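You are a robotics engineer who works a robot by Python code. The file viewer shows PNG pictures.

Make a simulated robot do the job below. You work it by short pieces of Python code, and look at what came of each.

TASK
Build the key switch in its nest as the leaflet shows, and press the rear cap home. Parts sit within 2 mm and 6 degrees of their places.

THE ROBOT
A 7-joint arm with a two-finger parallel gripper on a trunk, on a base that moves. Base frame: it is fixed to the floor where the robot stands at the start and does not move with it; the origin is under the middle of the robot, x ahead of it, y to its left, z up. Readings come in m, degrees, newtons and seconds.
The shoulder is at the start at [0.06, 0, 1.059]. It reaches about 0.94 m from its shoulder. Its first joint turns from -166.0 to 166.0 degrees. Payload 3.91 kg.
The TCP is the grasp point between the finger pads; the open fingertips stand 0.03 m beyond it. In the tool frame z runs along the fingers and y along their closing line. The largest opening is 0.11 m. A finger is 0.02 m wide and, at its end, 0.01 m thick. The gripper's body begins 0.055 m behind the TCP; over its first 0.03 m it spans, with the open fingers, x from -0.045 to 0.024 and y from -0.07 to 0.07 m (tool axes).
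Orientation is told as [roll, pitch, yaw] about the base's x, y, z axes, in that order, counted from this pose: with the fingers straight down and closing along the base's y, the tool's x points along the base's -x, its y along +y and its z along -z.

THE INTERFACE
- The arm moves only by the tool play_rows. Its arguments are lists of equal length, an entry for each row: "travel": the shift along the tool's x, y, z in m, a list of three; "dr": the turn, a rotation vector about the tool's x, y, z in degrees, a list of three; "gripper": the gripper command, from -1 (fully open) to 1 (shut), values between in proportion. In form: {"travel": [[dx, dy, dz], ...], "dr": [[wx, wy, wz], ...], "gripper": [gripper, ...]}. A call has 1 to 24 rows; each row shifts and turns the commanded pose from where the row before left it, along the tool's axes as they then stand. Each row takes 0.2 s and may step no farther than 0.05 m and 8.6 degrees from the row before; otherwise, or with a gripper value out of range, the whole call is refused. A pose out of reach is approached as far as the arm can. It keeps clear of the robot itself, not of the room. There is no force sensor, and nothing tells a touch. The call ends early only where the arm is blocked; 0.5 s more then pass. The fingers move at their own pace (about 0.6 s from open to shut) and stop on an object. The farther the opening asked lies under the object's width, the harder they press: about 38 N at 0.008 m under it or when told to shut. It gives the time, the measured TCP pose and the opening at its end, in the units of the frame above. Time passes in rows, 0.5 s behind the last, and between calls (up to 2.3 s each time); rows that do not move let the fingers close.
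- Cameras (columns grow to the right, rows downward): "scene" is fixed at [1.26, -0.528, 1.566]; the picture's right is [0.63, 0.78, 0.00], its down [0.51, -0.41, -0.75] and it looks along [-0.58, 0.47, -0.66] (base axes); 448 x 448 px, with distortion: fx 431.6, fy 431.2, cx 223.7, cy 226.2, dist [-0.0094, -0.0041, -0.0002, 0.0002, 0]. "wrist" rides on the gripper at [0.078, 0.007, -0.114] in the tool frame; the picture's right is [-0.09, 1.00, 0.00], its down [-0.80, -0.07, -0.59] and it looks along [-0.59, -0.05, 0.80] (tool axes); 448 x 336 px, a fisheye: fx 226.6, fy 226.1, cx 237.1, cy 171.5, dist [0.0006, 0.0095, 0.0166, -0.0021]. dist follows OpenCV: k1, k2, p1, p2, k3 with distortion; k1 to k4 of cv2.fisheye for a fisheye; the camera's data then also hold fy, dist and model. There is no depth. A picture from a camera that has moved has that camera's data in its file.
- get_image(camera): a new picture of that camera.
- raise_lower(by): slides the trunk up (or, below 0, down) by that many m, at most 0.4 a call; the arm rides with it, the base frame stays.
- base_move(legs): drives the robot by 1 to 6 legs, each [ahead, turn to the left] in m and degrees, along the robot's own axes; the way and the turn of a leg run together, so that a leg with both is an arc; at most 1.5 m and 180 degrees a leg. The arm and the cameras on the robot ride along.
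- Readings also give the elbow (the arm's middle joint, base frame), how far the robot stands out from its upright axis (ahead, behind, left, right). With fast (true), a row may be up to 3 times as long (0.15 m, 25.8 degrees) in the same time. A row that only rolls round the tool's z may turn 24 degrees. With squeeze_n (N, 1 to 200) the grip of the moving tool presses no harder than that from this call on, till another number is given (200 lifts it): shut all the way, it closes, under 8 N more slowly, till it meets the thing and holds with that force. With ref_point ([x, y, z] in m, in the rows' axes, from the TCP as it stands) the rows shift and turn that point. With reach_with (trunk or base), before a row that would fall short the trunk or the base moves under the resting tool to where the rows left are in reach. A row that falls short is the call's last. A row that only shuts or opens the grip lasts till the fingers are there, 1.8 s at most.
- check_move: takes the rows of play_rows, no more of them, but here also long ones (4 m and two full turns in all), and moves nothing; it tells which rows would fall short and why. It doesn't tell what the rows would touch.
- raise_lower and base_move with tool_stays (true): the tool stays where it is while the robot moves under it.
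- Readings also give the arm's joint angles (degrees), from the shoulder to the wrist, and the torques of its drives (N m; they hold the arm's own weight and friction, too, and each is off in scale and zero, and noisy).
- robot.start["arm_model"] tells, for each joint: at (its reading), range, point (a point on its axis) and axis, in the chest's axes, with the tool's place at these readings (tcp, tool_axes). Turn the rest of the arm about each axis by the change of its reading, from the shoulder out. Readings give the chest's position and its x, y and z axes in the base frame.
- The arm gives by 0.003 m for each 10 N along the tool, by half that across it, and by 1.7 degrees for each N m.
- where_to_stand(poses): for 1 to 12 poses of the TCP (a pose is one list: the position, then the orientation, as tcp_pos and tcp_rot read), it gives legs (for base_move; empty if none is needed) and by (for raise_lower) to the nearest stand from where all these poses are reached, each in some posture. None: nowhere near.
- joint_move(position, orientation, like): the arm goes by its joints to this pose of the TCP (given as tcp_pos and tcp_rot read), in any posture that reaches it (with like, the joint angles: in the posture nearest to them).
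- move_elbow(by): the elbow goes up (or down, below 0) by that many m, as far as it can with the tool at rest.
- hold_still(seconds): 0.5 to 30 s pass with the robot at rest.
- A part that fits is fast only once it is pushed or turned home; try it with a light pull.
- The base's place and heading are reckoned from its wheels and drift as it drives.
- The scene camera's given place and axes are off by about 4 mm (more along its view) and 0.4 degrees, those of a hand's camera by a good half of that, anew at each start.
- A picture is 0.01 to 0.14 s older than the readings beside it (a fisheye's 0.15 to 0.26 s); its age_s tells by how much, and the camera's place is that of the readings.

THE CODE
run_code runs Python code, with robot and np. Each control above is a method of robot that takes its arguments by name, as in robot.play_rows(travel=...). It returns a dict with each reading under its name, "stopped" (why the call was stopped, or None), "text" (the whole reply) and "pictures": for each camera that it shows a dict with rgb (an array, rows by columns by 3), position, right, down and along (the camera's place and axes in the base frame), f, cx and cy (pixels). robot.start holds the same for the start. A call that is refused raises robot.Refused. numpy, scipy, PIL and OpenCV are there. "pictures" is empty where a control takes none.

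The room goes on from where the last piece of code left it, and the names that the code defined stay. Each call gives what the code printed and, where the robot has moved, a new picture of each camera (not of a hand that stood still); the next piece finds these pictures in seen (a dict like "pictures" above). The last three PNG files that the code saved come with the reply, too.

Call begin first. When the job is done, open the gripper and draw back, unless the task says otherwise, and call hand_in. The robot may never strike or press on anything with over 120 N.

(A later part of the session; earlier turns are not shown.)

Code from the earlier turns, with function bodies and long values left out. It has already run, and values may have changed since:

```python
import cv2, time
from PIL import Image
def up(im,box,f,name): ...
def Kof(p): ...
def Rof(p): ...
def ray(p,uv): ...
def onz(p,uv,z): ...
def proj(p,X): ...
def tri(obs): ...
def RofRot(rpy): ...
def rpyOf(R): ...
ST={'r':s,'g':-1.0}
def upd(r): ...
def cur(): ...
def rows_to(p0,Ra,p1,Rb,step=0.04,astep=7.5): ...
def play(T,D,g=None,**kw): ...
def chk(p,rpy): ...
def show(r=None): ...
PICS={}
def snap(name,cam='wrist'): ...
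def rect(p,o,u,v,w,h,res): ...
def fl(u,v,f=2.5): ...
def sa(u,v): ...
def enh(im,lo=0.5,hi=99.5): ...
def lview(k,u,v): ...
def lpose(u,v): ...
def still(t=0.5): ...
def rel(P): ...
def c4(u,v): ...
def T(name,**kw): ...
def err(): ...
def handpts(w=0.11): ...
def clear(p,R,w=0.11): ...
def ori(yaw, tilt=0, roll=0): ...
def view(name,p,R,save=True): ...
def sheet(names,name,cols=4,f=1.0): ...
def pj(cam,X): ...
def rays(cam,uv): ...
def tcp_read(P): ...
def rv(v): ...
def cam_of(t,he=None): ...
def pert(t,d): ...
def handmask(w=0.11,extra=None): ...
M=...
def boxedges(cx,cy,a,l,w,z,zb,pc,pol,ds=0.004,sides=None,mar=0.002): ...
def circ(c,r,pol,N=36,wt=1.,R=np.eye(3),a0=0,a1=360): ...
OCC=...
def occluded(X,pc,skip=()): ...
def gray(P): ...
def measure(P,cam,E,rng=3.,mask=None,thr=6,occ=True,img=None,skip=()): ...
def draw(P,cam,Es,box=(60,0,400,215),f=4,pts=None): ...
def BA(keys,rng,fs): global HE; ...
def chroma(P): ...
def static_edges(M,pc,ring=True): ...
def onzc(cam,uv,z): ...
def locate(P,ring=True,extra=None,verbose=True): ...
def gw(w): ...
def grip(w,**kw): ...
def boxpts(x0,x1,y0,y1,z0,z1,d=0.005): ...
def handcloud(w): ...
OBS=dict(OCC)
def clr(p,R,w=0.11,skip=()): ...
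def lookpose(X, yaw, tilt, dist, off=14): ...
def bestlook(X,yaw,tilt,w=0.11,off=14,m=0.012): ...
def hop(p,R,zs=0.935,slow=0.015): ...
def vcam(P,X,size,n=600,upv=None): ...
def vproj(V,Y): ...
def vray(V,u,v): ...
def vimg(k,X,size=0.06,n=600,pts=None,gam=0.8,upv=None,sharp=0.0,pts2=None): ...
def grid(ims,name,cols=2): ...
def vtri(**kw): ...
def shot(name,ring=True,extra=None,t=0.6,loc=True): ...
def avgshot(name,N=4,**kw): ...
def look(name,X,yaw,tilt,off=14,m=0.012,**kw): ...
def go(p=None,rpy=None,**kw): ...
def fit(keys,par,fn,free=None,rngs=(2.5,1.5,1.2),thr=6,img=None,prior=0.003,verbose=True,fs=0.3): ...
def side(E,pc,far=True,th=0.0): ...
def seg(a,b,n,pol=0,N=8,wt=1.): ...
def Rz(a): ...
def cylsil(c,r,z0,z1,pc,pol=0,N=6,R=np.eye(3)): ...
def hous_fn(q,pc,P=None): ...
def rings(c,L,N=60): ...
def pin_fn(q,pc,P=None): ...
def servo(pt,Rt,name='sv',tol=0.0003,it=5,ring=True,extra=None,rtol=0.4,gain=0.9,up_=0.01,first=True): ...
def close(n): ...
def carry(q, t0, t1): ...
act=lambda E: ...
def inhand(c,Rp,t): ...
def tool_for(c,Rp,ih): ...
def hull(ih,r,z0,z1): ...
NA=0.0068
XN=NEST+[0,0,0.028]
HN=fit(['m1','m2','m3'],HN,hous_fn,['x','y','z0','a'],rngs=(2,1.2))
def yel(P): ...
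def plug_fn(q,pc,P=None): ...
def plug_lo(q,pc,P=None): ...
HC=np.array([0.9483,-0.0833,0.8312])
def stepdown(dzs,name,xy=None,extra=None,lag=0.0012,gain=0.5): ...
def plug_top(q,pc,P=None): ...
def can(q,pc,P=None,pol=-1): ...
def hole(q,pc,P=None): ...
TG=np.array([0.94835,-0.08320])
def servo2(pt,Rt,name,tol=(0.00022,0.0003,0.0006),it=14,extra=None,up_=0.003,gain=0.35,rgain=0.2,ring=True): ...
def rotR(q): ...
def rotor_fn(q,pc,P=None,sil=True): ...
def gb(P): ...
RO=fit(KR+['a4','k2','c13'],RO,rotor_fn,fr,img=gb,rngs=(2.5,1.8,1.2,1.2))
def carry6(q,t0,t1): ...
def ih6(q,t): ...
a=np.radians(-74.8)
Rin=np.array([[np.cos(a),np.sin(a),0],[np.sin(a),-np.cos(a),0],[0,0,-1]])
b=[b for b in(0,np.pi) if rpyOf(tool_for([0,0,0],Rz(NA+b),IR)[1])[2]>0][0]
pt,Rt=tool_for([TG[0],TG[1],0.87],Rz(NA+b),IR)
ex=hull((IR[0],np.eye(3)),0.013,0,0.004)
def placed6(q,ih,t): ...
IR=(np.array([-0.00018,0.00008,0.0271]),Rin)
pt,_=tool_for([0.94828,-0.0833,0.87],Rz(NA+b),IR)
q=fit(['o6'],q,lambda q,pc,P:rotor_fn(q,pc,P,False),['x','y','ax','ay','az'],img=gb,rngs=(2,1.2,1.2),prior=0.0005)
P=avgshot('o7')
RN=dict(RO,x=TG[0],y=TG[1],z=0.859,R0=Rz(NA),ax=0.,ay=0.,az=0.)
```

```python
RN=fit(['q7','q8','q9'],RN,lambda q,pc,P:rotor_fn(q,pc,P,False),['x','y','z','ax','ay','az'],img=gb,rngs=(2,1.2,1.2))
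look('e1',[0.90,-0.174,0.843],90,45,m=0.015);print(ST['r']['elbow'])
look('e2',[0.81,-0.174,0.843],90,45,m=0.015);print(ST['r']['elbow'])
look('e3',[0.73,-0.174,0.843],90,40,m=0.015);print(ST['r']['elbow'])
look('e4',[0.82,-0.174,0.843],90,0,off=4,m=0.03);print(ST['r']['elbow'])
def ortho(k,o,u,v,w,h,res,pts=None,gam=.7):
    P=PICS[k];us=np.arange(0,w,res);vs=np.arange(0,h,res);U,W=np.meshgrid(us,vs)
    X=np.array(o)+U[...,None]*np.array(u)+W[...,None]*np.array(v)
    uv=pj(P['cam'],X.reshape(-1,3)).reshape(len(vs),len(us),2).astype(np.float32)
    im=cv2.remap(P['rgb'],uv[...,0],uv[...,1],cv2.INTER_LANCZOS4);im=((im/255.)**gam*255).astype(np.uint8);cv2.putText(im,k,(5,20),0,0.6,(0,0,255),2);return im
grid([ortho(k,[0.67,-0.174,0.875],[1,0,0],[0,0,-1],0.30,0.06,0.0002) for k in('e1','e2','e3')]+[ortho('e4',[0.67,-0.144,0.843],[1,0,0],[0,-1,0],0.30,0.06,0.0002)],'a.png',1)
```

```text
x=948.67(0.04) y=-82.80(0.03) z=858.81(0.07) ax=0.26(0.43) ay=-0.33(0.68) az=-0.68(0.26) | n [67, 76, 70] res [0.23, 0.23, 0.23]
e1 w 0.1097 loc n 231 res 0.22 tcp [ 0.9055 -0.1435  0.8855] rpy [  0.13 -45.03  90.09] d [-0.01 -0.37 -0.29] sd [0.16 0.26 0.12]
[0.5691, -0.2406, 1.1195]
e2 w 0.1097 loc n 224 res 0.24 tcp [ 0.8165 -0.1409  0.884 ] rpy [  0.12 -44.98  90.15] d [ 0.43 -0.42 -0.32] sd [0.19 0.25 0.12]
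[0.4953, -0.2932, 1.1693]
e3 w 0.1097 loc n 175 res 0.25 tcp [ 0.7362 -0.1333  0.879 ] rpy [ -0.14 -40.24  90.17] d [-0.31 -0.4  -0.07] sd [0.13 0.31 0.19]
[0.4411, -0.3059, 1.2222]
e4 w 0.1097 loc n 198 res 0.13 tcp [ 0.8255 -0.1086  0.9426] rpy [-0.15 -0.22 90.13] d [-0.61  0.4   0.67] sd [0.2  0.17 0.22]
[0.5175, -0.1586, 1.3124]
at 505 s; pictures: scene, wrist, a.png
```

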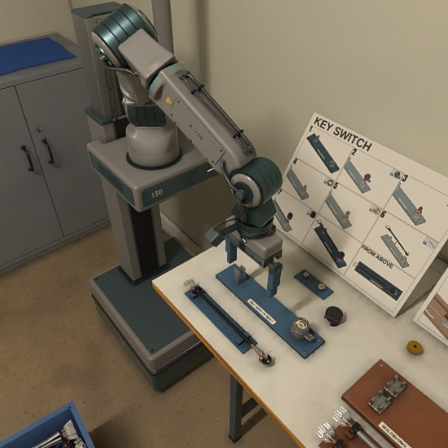

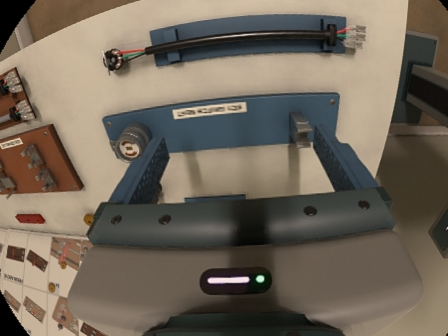

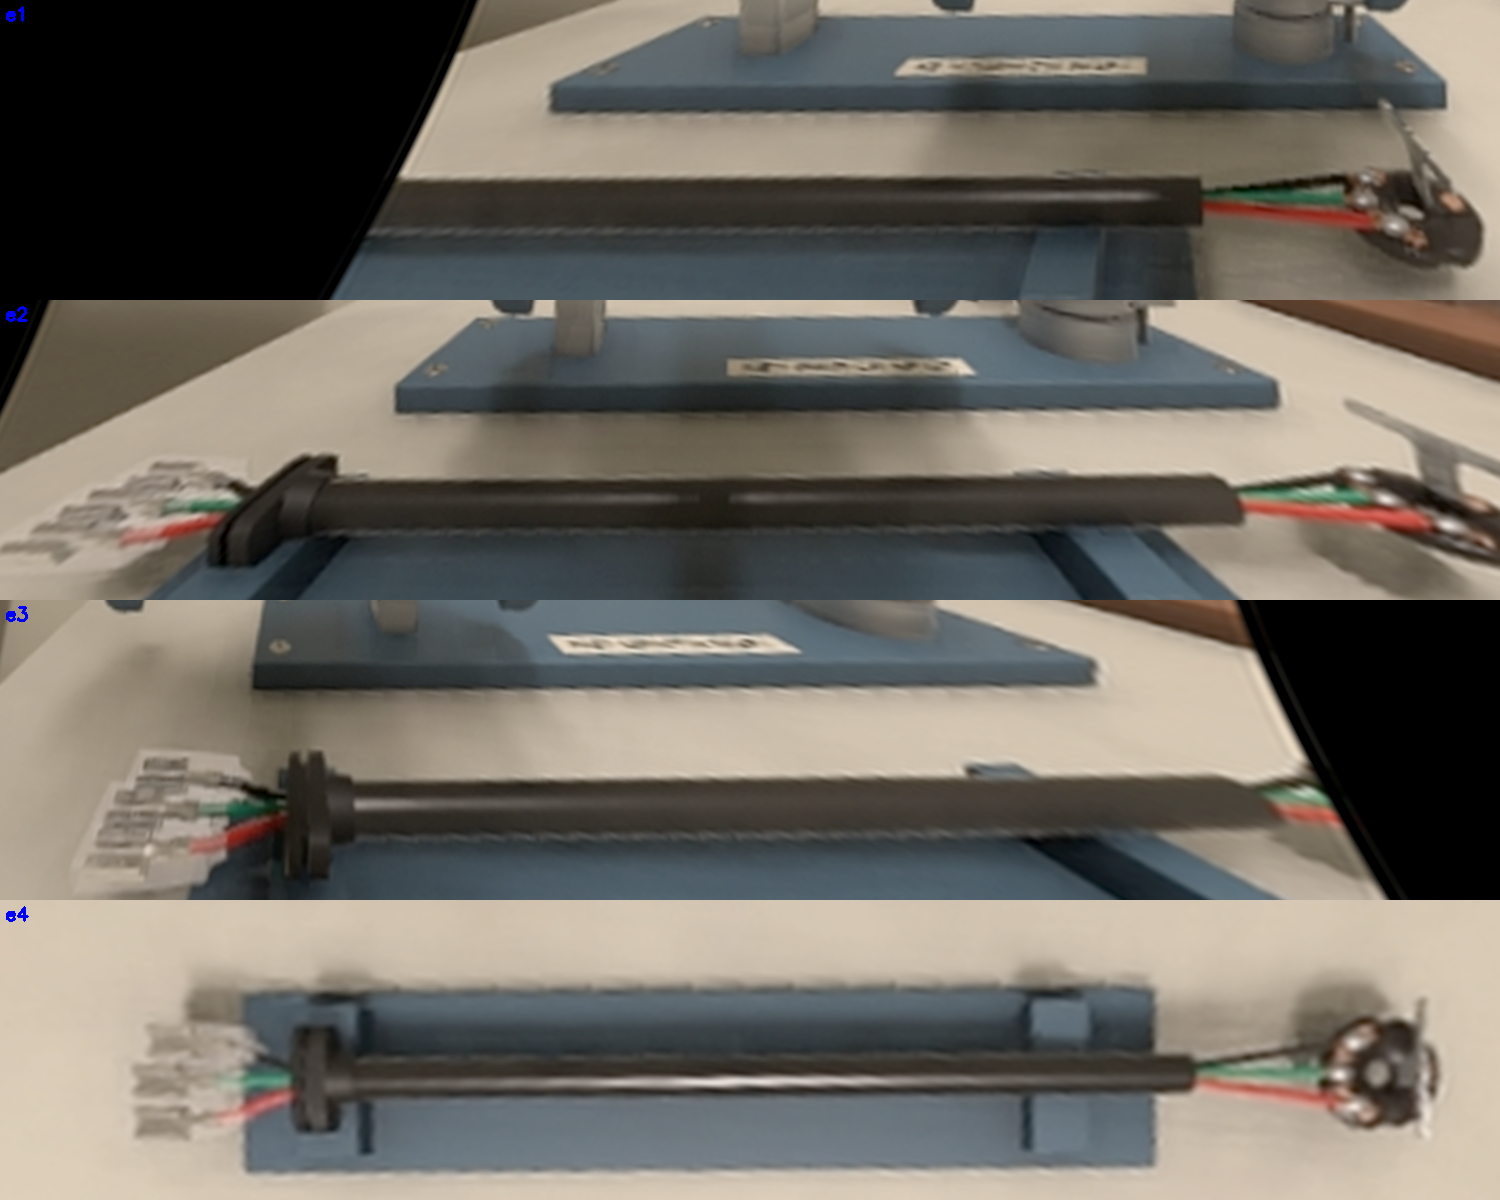

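```python
KK=['k3','k4','k5','e1','q6','o5']
grid([vimg(k,[0.947,-0.176,0.838],0.04,sharp=.7,gam=.55) for k in KK],'a.png',3)
```

```text
at 505 s; pictures: a.png
```

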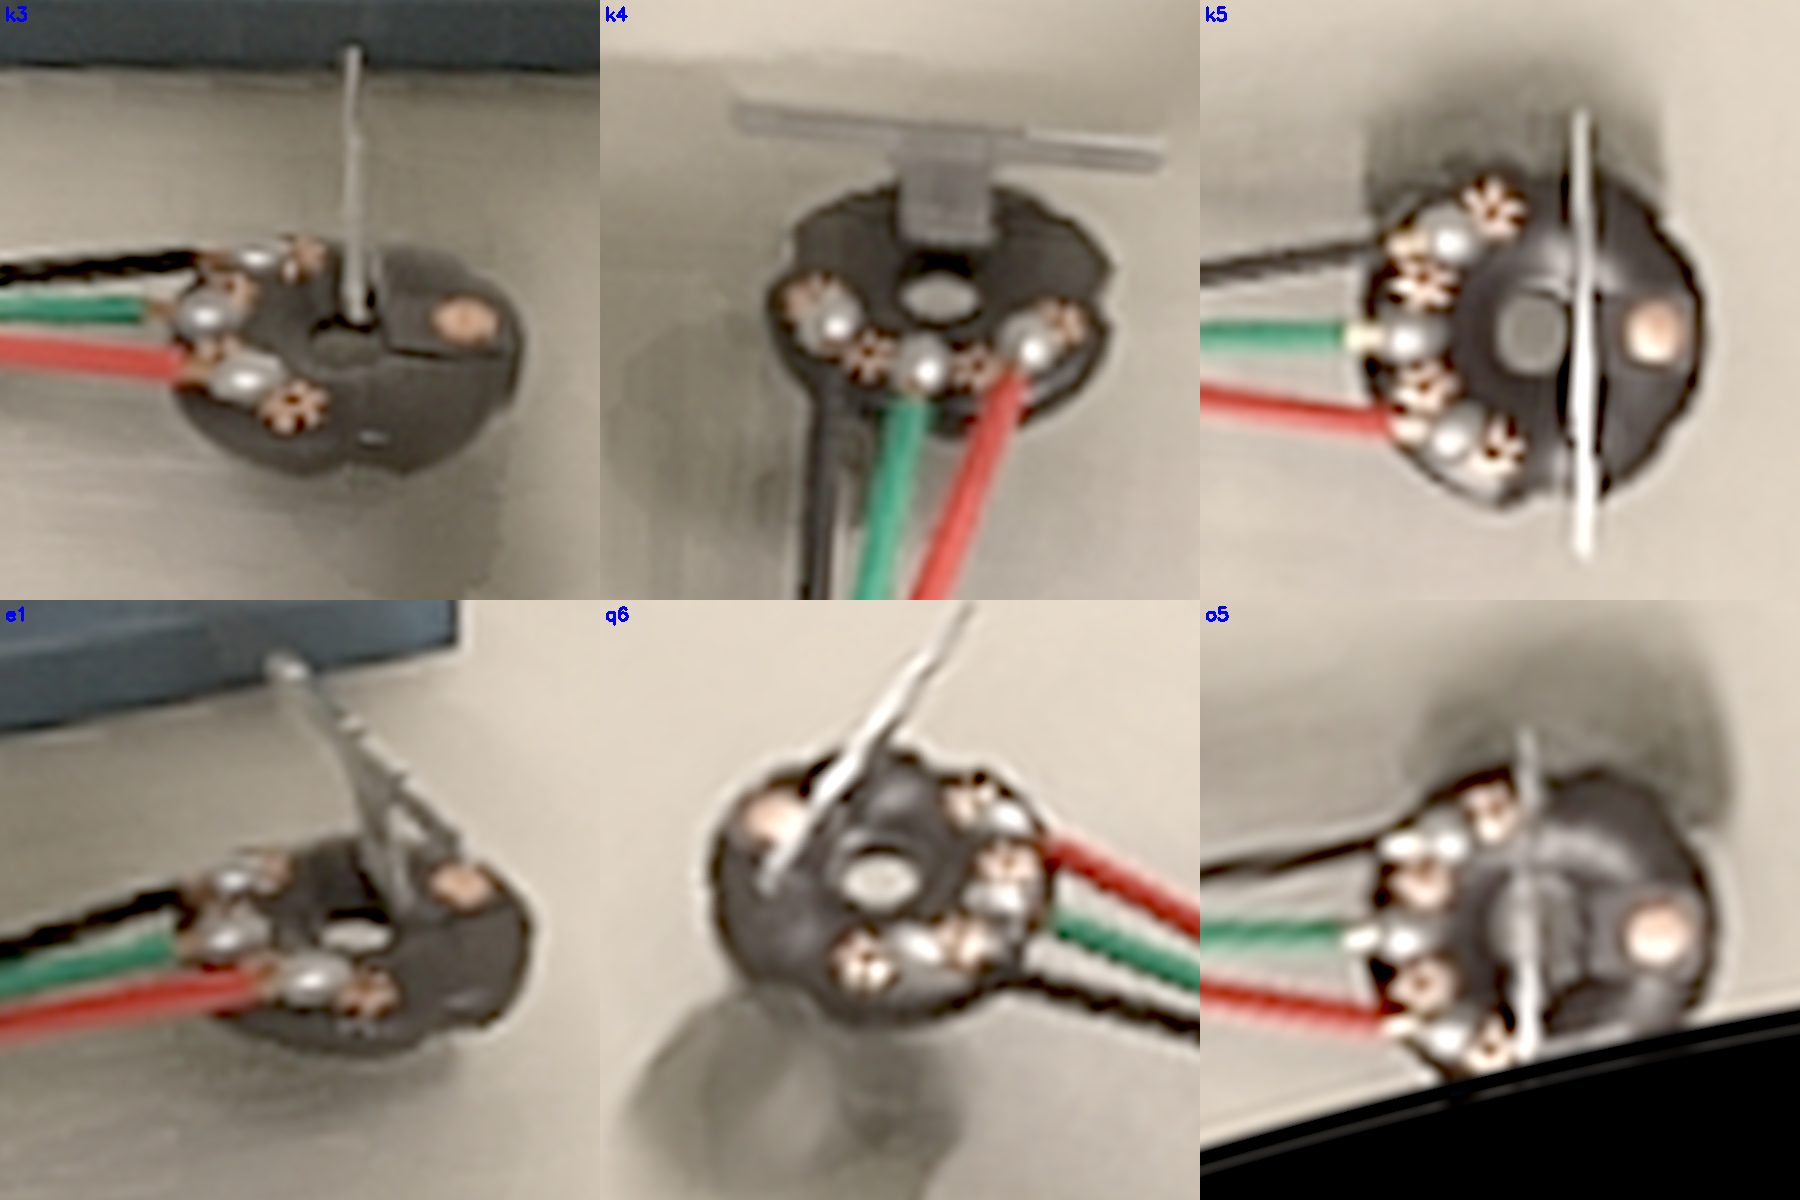

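```python
ho=vtri(k3=(345,345),k4=(340,297),k5=(330,332),e1=(355,333),q6=(278,280))
rivet=vtri(k3=(465,320),k5=(453,333),e1=(461,284),q6=(178,215),o5=(457,335))
bR=vtri(k3=(246,378),k4=(432,345),k5=(248,440),e1=(315,376),q6=(402,212))
bG=vtri(k3=(205,313),k4=(328,367),k5=(206,340),e1=(235,335),q6=(405,297),o5=(205,338))
bK=vtri(k3=(255,258),k4=(233,320),k5=(247,240),e1=(237,278),q6=(314,343),o5=(247,245))
tA=vtri(k3=(352,45),k4=(135,108),k5=(380,108),e1=(280,55),o5=(325,130),q6=(165,285))
tB=vtri(k4=(565,152),k5=(383,555),e1=(455,235))
def harn_fn(q,pc,P=None,parts='dhc'):
    R=rotR(q);c=np.array([q['x'],q['y'],q['z']]);ex,ey,ez=R.T   # c: centre of the disc's top face
    E=[]
    if 'd' in parts:
        A=side(circ(c-ez*.0002,q['r']-.0001,1,48,R=R),pc,True,0);B=side(circ(c-ez*(q['t']-.0002),q['r']-.0001,1,48,R=R),pc,False,-0.1)
        an=np.linspace(0,360,48,endpoint=False);bad=(np.abs(an-180)<36)|(np.abs(an-86)<12)|(np.abs(an-274)<12)|(np.abs(an-38)<9)|(np.abs(an-322)<9);A[bad,10]=0;B[bad,10]=0;E+=[A,B]
    if 'c' in parts:
        Rc=np.c_[ey,ez,ex];o=c+ez*q['cz']+ey*q['cy']
        E.append(cylsil(o,q['cr'],-0.195,-0.072,pc,1,30,R=Rc));E.append(cylsil(o,q['cr'],-0.056,-0.041,pc,1,6,R=Rc))
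    return np.vstack(E)
HA=dict(x=ho[0],y=ho[1],z=ho[2]+.001,ax=0.,ay=0.,az=0.,R0=np.eye(3),r=0.0113,t=0.0025,cz=0.0,cy=0.,cr=0.0042)
HA=fit(KK+['q9','q3','e4','c5','c8'],HA,lambda q,pc,P:harn_fn(q,pc,P,'d'),['x','y','z','r','t'],rngs=(2.5,1.5,1.2))
grid([vimg(k,[0.947,-0.176,0.838],0.04,sharp=.7,gam=.55,pts=act(harn_fn(HA,PICS[k]['cam'][0],None,'d'))) for k in KK],'a.png',3)
grid([vimg(k,[0.895,-0.177,0.837],0.06,sharp=.7,gam=.55,pts=act(harn_fn(HA,PICS[k]['cam'][0],None,'c'))) for k in ('e1','k3','e4','o5','c8','k4')],'b.png',3)
```

```text
[ 0.9498 -0.1783  0.836 ] [array([-3.,  0.]), array([-0., -0.]), array([6., 2.]), array([-2., -0.]), array([1., 2.])]
[ 0.9577 -0.1784  0.8382] [array([-3.,  1.]), array([3., 2.]), array([-2., -4.]), array([1., 4.]), array([3., 2.])]
[ 0.9438 -0.1853  0.8387] [array([-2.,  1.]), array([ 2., -3.]), array([6., 1.]), array([-1., -2.]), array([3., 6.])]
[ 0.9408 -0.1788  0.8386] [array([-2.,  3.]), array([-1., -3.]), array([2., 2.]), array([-6., -2.]), array([-2.,  2.]), array([1., 3.])]
[ 0.9437 -0.1723  0.8387] [array([-1.,  0.]), array([ 2., -1.]), array([6., 4.]), array([-4., -4.]), array([4., 6.]), array([ 3., -1.])]
[ 0.9501 -0.1644  0.8504] [array([-2.,  7.]), array([-6., -2.]), array([3., 3.]), array([-8., -1.]), array([ 6., -2.]), array([ 1., -7.])]
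[ 0.9499 -0.1919  0.8507] [array([-5., -2.]), array([-2.,  4.]), array([1., 2.])]
x=949.62(0.04) y=-178.40(0.03) z=837.21(0.07) r=12.23(0.04) t=2.22(0.14) | n [20, 21, 17, 22, 23, 6, 23, 23, 24, 25, 15] res [0.24, 0.16, 0.24, 0.3, 0.07, 0.3, 0.13, 0.09, 0.1, 0.11, 0.17]
at 505 s; pictures: a.png, b.png
```

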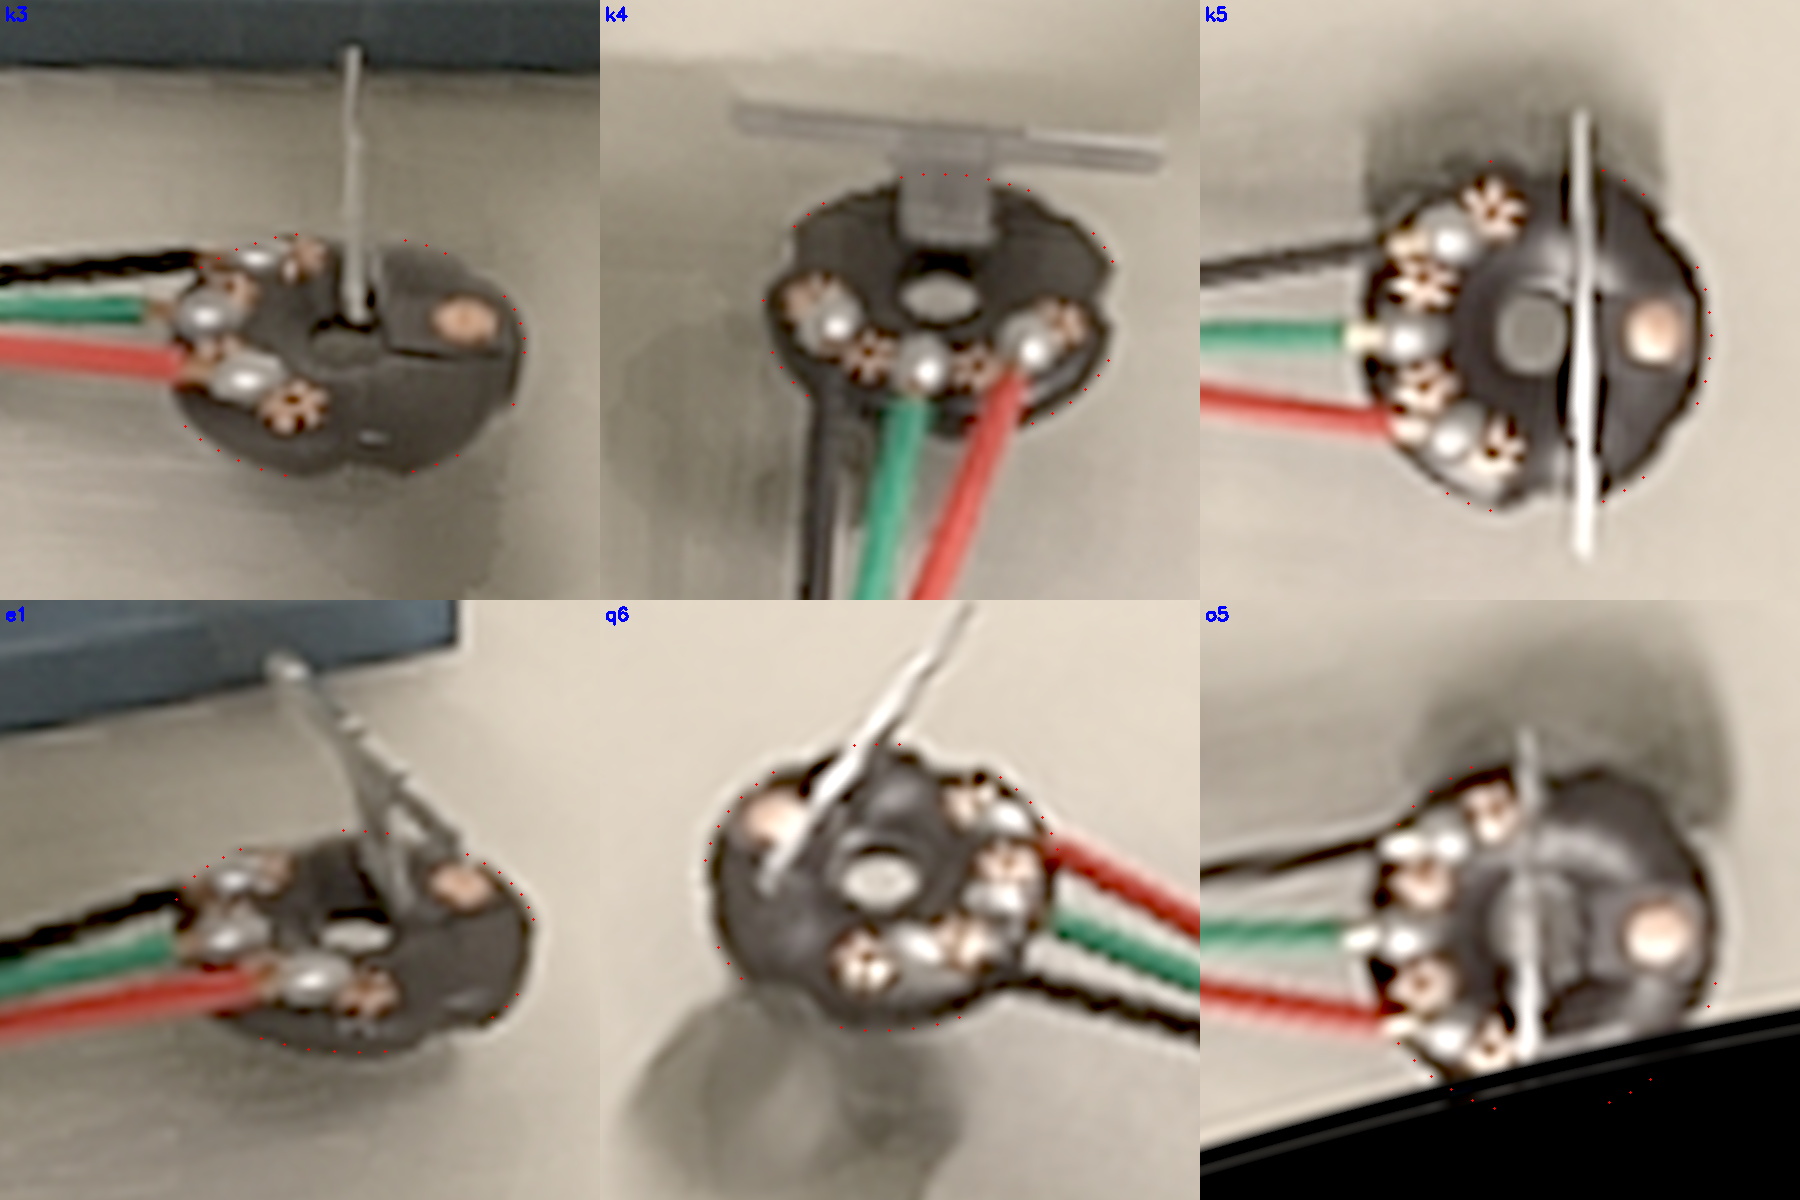

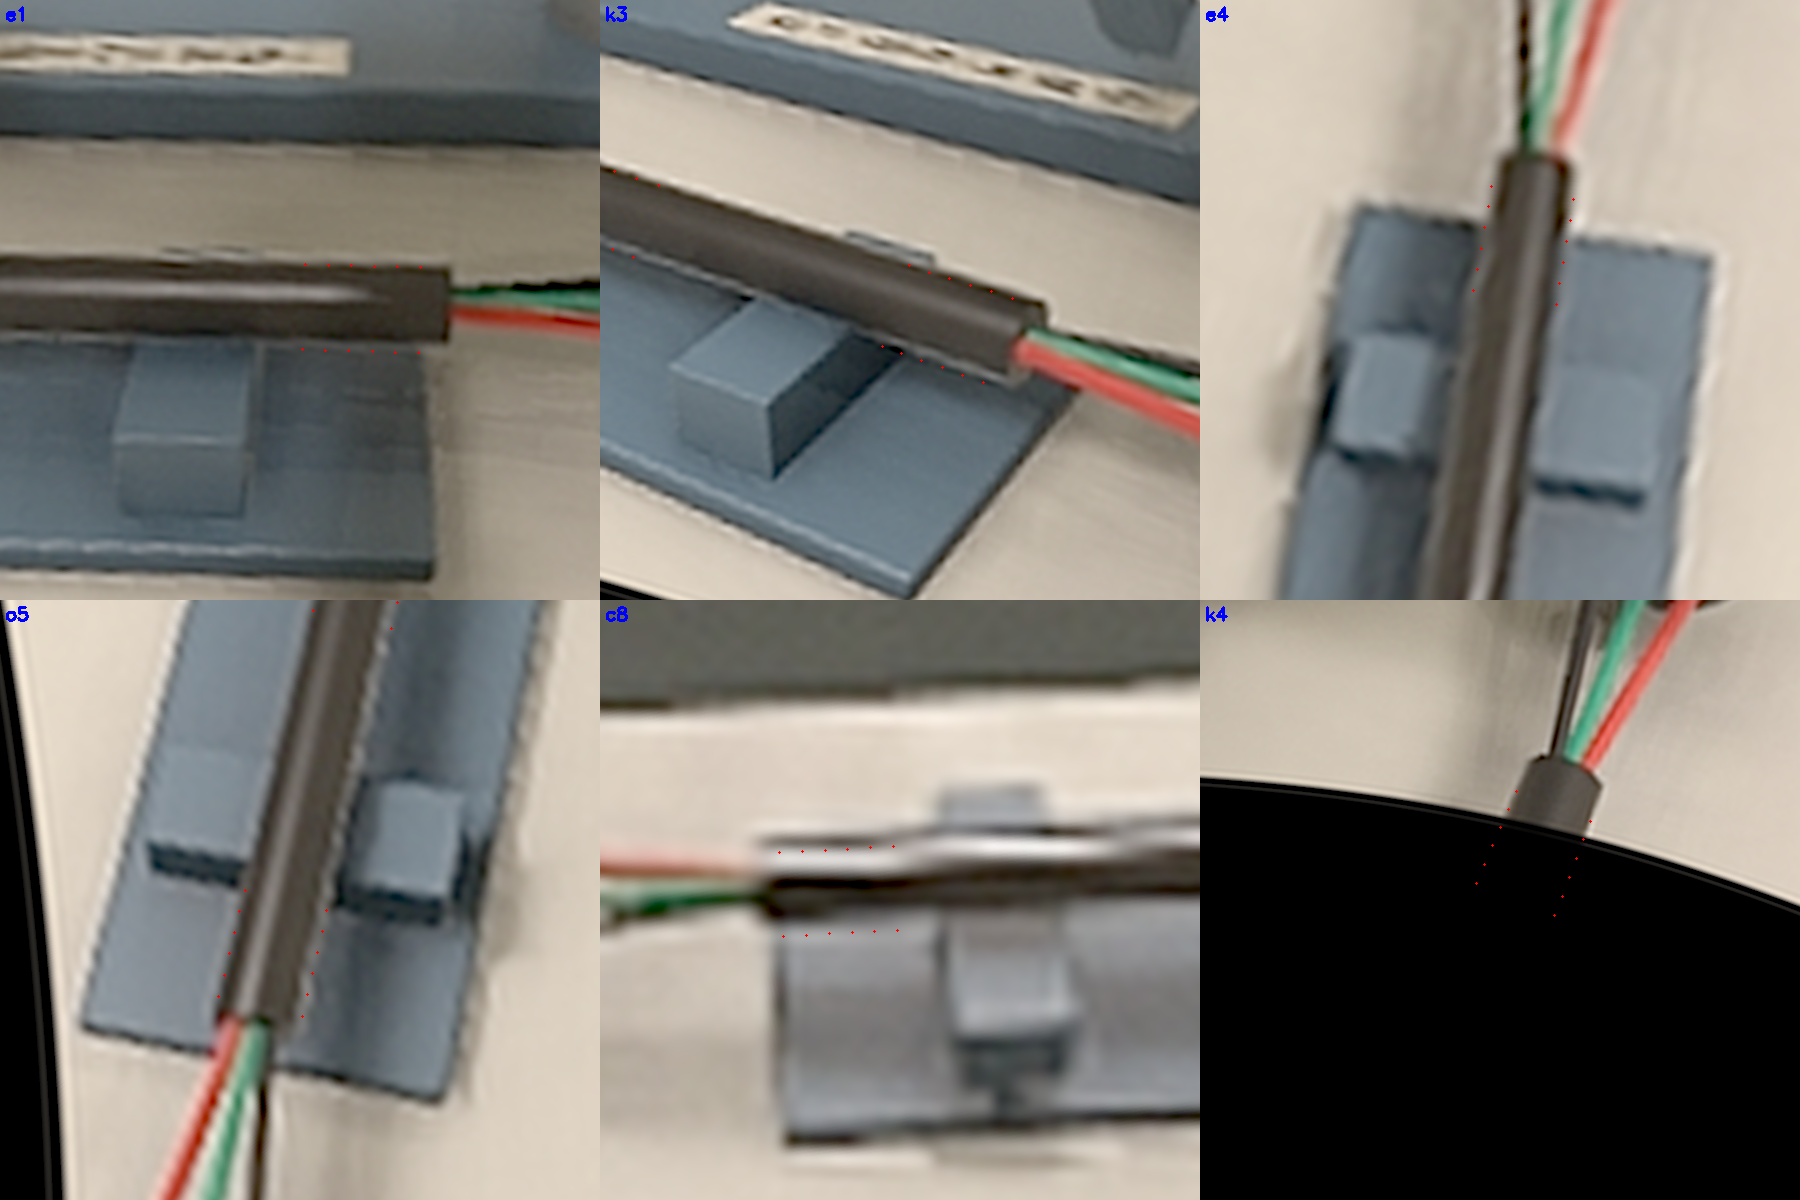

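```python
HA.update(cz=0.0008,az=0.005,cr=0.0039)
HA=fit(['e1','e2','e3','e4','o5','o6','c8','c9','c11','c13','c6','k3','g1','n1'],HA,lambda q,pc,P:harn_fn(q,pc,P,'c'),['az','ay','cz','cy','cr'],rngs=(2.5,1.5,1.2),thr=4)
grid([draw(PICS[k],PICS[k]['cam'],act(harn_fn(HA,PICS[k]['cam'][0])),(60,0,400,130),4) for k in('e2','e4')],'a.png',1)
KF=['h4','c16','g2','p2','e2','e4']
grid([vimg(k,[0.765,-0.084,0.862],0.04,sharp=.7,gam=.7) for k in KF],'b.png',3)
```

```text
az=0.35(0.02) ay=-0.07(0.03) cz=1.43(0.06) cy=-0.06(0.05) cr=3.87(0.01) | n [72, 72, 72, 71, 72, 71, 24, 43, 50, 62, 72, 34, 60, 34] res [0.19, 0.24, 0.32, 0.17, 0.26, 0.29, 0.26, 0.23, 0.17, 0.27, 0.3, 0.24, 0.45, 0.28]
at 505 s; pictures: a.png, b.png
```

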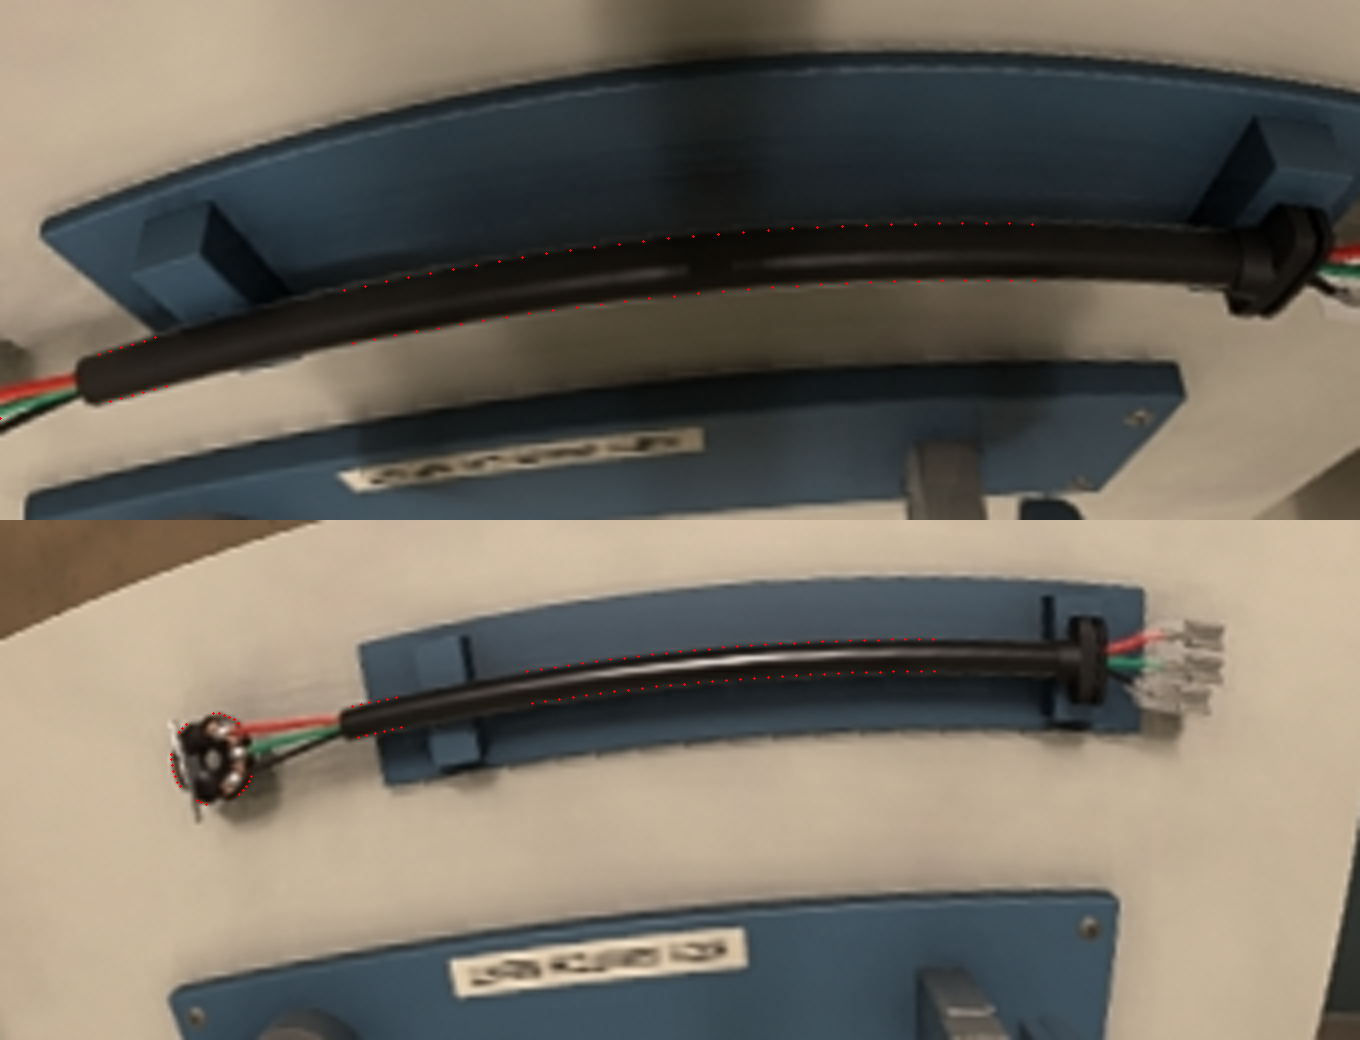

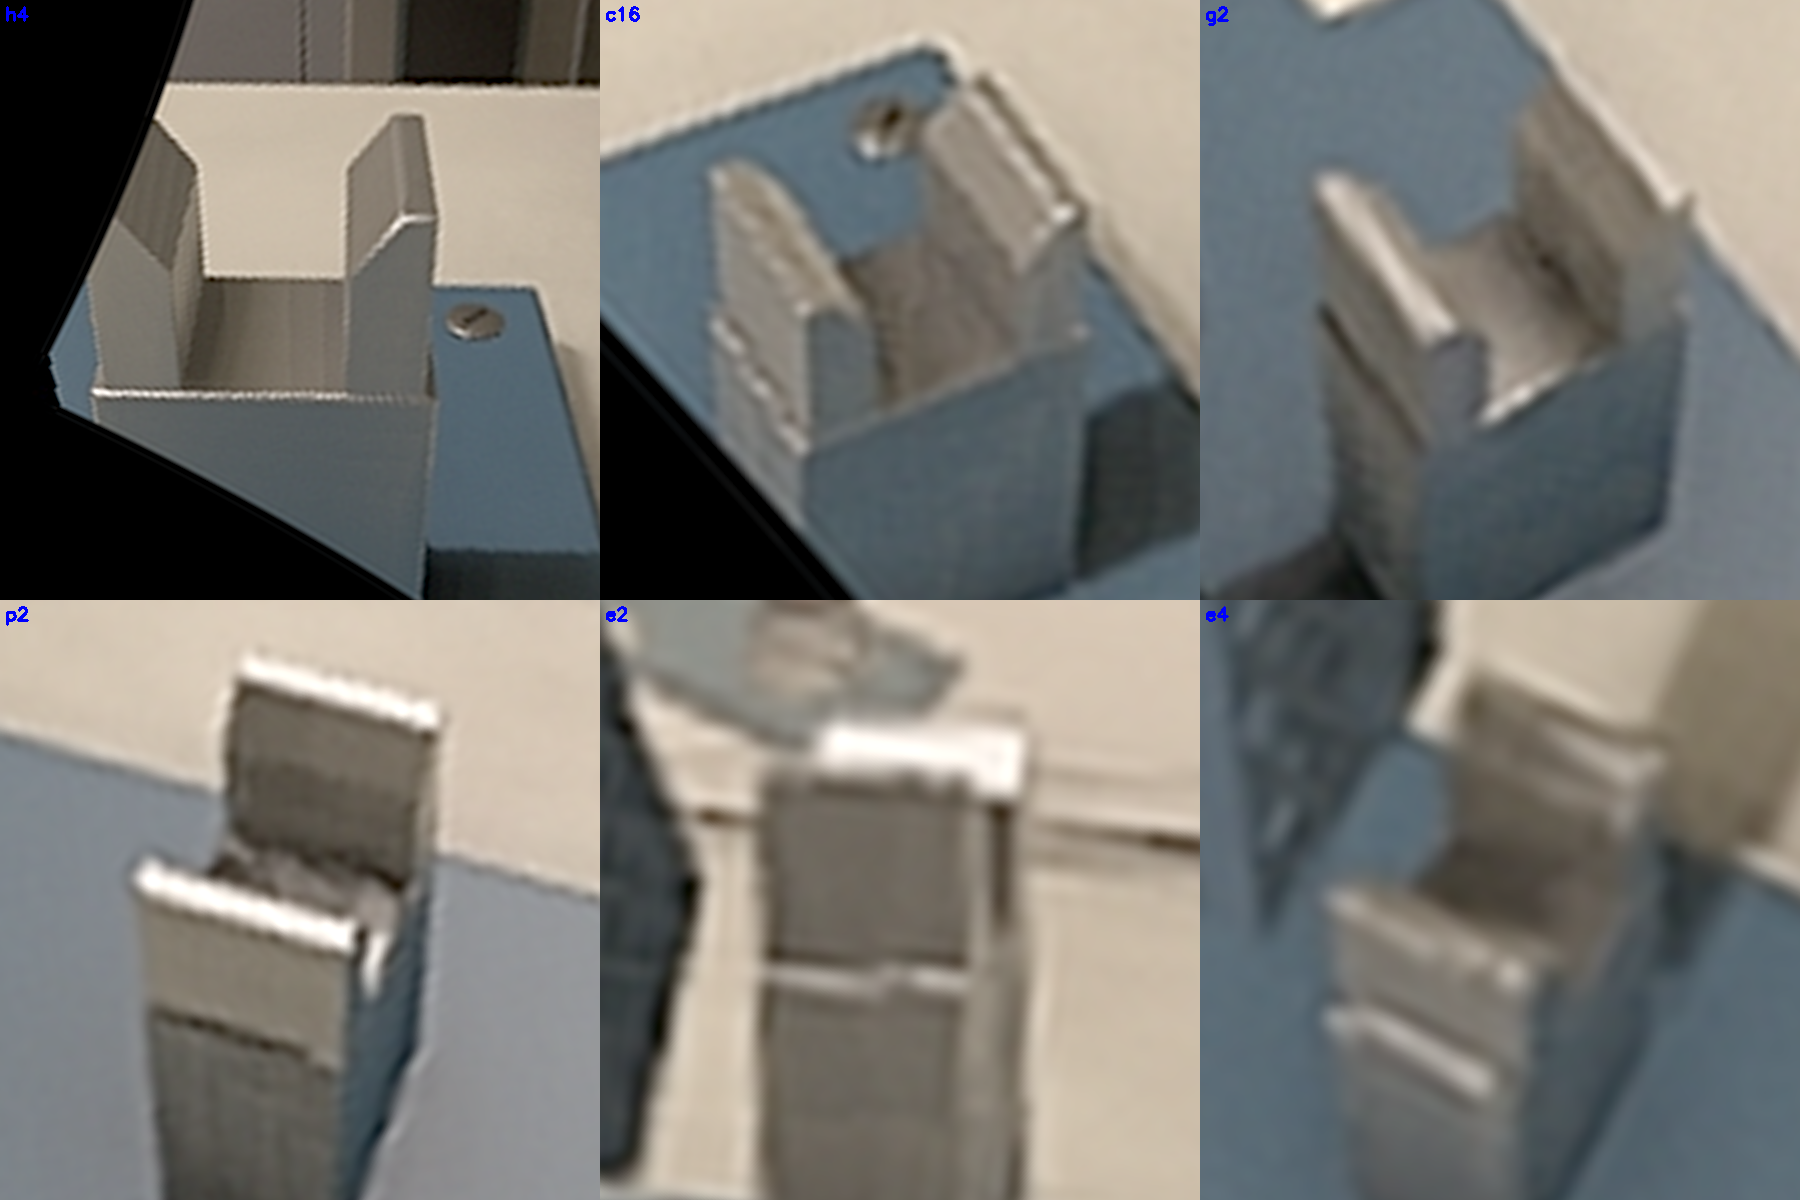

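```python
print(vtri(h4=(350,395),c16=(418,357),e4=(372,388)))
Rh=rotR(HA);ch=np.array([HA['x'],HA['y'],HA['z']])
gp=ch+Rh@np.array([-0.088,HA['cy'],HA['cz']]);print(gp)
go([0.84,-0.13,0.945],ori(45));go([0.84,-0.14,0.945],ori(-45));go([0.85,-0.15,0.945],ori(-110));show();print(ST['r']['elbow'])
print(chk([0.86,-0.179,0.93],[0,0,-179.6]))
```

```text
[ 0.7703 -0.0809  0.8572] [array([-6., 12.]), array([-42.,  27.]), array([ 18., -56.])]
[ 0.7703 -0.0809  0.8572]
[ 0.8616 -0.179   0.8385]
t 511.8 pos [0.8507, -0.1491, 0.9468] rot [-0.2, 0.0, -110.2] w 0.1097 q [10.3, 41.8, -6.9, 82.7, 5.6, 55.9, 91.5] tq [-0.69, -20.68, -0.44, -7.15, -0.04, -0.04, -0.01]
[0.5548, -0.0526, 1.3171]
every row is in reach
at 512 s; pictures: scene, wrist
```

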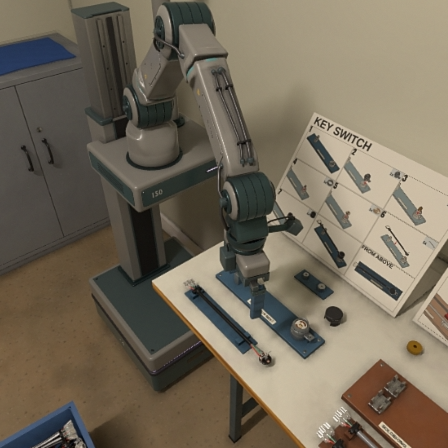

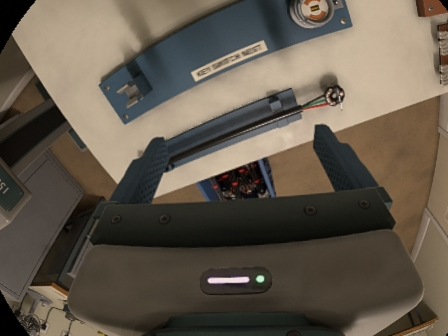

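```python
OBS.pop('contact',None)
Rg=ori(-179.65)
gp=ch+Rh@np.array([-0.081,HA['cy'],HA['cz']]);pg=gp+[0,0,0.03-0.003];print(pg)
grip(0.022);go([pg[0],pg[1],0.93],Rg);show();print(ST['r']['text'])
print(chk([0.867,-0.084,0.90],[0,0,-179.6]))
go(pg+[0,0,0.012],Rg,step=0.01)
servo2(pg+[0,0,0.012],Rg,'u1',tol=(0.0007,0.0005,0.0007),it=4,rgain=.5)
P=avgshot('u1');P['mask']=handmask(P['w'])
Q=fit(['u1'],HA,harn_fn,['x','y','az'],rngs=(2,1.2),thr=4)
Image.fromarray(draw(P,P['cam'],act(harn_fn(HA,P['cam'][0])),(80,0,400,200),4,pj(P['cam'],act(static_edges(M,P['cam'][0]))[:,:3]))).save('a.png')
```

```text
[ 0.8686 -0.179   0.8655]
width 0.0228
t 520.3 pos [0.8686, -0.1785, 0.933] rot [0.2, 0.2, -179.8] w 0.0228 q [3.9, 48.2, -22.0, 76.3, 18.8, 58.9, 150.9] tq [-0.94, -21.8, -2.32, -7.22, 0.04, 0.02, -0.02]
time: 520.3
tcp_pos: [0.8686, -0.1785, 0.933]
tcp_rot: [0.2, 0.2, -179.8]
width: 0.0228
joint angles: [3.9, 48.2, -22.0, 76.3, 18.8, 58.9, 150.9]
joint torques: [-0.94, -21.8, -2.32, -7.22, 0.04, 0.02, -0.02]
elbow: [0.5859, -0.0334, 1.2868]
joints allow a turn about the tool's z of: [40.0, -360.0]
trunk travel left (down, up): [-0.504, 0.106]
robot x, y, heading: [0.22, 0.0031, -0.3]
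stands out: [0.753, 0.25, 0.258, 0.258]
chest position: [0.2198, 0.001, 1.0586]
chest axes: [[1.0, -0.0009, 0.0001], [0.0009, 1.0, -0.0002], [-0.0001, 0.0002, 1.0]]
every row is in reach
u1 w 0.0228 loc n 175 res 0.18 tcp [ 0.8688 -0.1786  0.8796] rpy [   0.14    0.09 -179.63] d [-0.15 -0.1  -0.23] sd [0.15 0.11 0.22]
OK after 1 [-0.42 -0.47 -0.69] [0.13 0.07 0.  ]
u1 w 0.0228 loc n 172 res 0.18 tcp [ 0.869  -0.1785  0.8782] rpy [   0.13    0.07 -179.65] d [ 0.51 -0.71 -0.74] sd [0.15 0.11 0.23]
x=949.81(0.06) y=-178.32(0.06) az=0.60(0.06) | n [65] res [0.21]
at 525 s; pictures: scene, wrist, a.png
```

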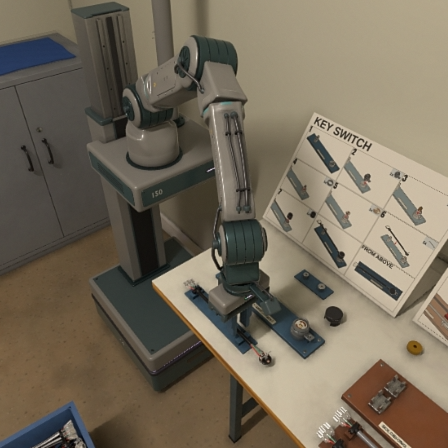

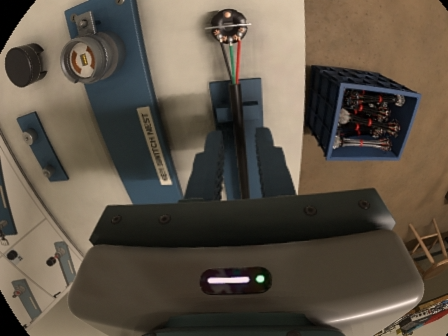

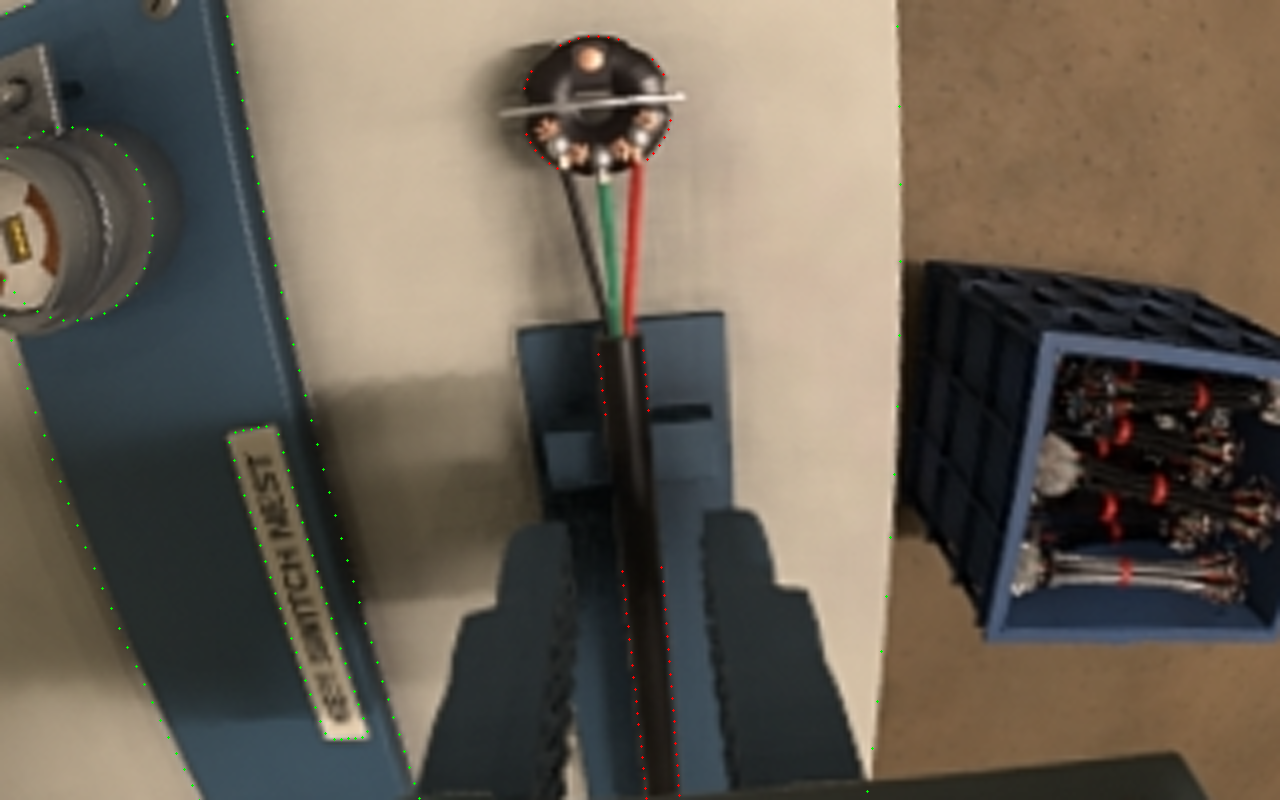

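```python
pg[1]=-0.1791;pg[2]=0.8657
go(ST['cmd'][0]-[0,0.0003,0.012],None,step=0.003)
ok=servo2(pg,Rg,'u2',tol=(0.0008,0.0002,0.0005),it=12,rgain=.3)
P=avgshot('u2')
close(35);still(0.5);print(ST['r']['width'])
P=avgshot('u3')
go(ST['cmd'][0]+[0,0,0.015],None,step=0.003)
P=avgshot('u4');still(2);P=avgshot('u5')
def tbar(q,pc,P=None):
    R=rotR(q);c=np.array([q['x'],q['y'],q['z']]);return np.array([c+R@np.array([0.0004,s_,0.0133]) for s_ in(-.01375,-.007,0,.007,.01375)])
ims=[]
for k in('u2','u3','u4','u5'):
    P=PICS[k];q=dict(HA) if k in('u2','u3') else carry6(q3,PICS['u3']['t'],P['t'])
    q=fit([k],q,harn_fn,['x','y','az'],rngs=(2,1.2),thr=4)
    if k=='u3': q3=q
    ih6(q,P['t'])
    ims.append(vimg(k,[q['x']-.005,q['y'],q['z']],0.05,n=600,sharp=.7,gam=.6,pts=act(harn_fn(q,P['cam'][0])),pts2=tbar(q,None)))
grid(ims,'a.png')
S=snap('s','scene');up(S['rgb'],(170,250,300,380),7,'b.png')
```

```text
u2 w 0.0228 loc n 158 res 0.19 tcp [ 0.8688 -0.179   0.8659] rpy [   0.09    0.07 -179.61] d [-0.01 -0.47 -0.13] sd [0.15 0.12 0.24]
OK after 0 [-0.17 -0.1  -0.21] [ 0.09  0.07 -0.04]
u2 w 0.0228 loc n 156 res 0.19 tcp [ 0.8688 -0.179   0.866 ] rpy [   0.09    0.07 -179.61] d [ 0.02 -0.45 -0.09] sd [0.14 0.12 0.25]
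closed 0.0073
0.0073
u3 w 0.0073 loc n 159 res 0.20 tcp [ 0.8689 -0.1789  0.8658] rpy [   0.09    0.01 -179.61] d [-0.02 -0.46 -0.11] sd [0.14 0.12 0.25]
u4 w 0.0073 loc n 182 res 0.16 tcp [ 0.8687 -0.1801  0.8807] rpy [   0.11    0.1  -179.63] d [ 0.59 -0.02 -0.77] sd [0.15 0.11 0.22]
u5 w 0.0073 loc n 181 res 0.16 tcp [ 0.8687 -0.1801  0.8807] rpy [   0.11    0.1  -179.63] d [ 0.63 -0.02 -0.77] sd [0.15 0.11 0.23]
x=949.86(0.06) y=-178.31(0.05) az=0.61(0.06) | n [58] res [0.22]
  in hand [81.01 -0.18 28.88] normal [-0.    0.09] x-dir -0.22
x=949.92(0.06) y=-178.63(0.06) az=0.62(0.14) | n [35] res [0.13]
  in hand [80.99  0.18 28.64] normal [-0.06  0.09] x-dir -0.23
x=949.77(0.06) y=-179.82(0.06) az=-0.30(0.11) | n [37] res [0.11]
  in hand [81.    0.21 28.64] normal [-0.06  0.09] x-dir 0.06
x=949.76(0.06) y=-179.80(0.06) az=-0.28(0.11) | n [37] res [0.11]
  in hand [81.    0.2  28.64] normal [-0.06  0.09] x-dir 0.05
at 534 s; pictures: scene, wrist, a.png, b.png
```

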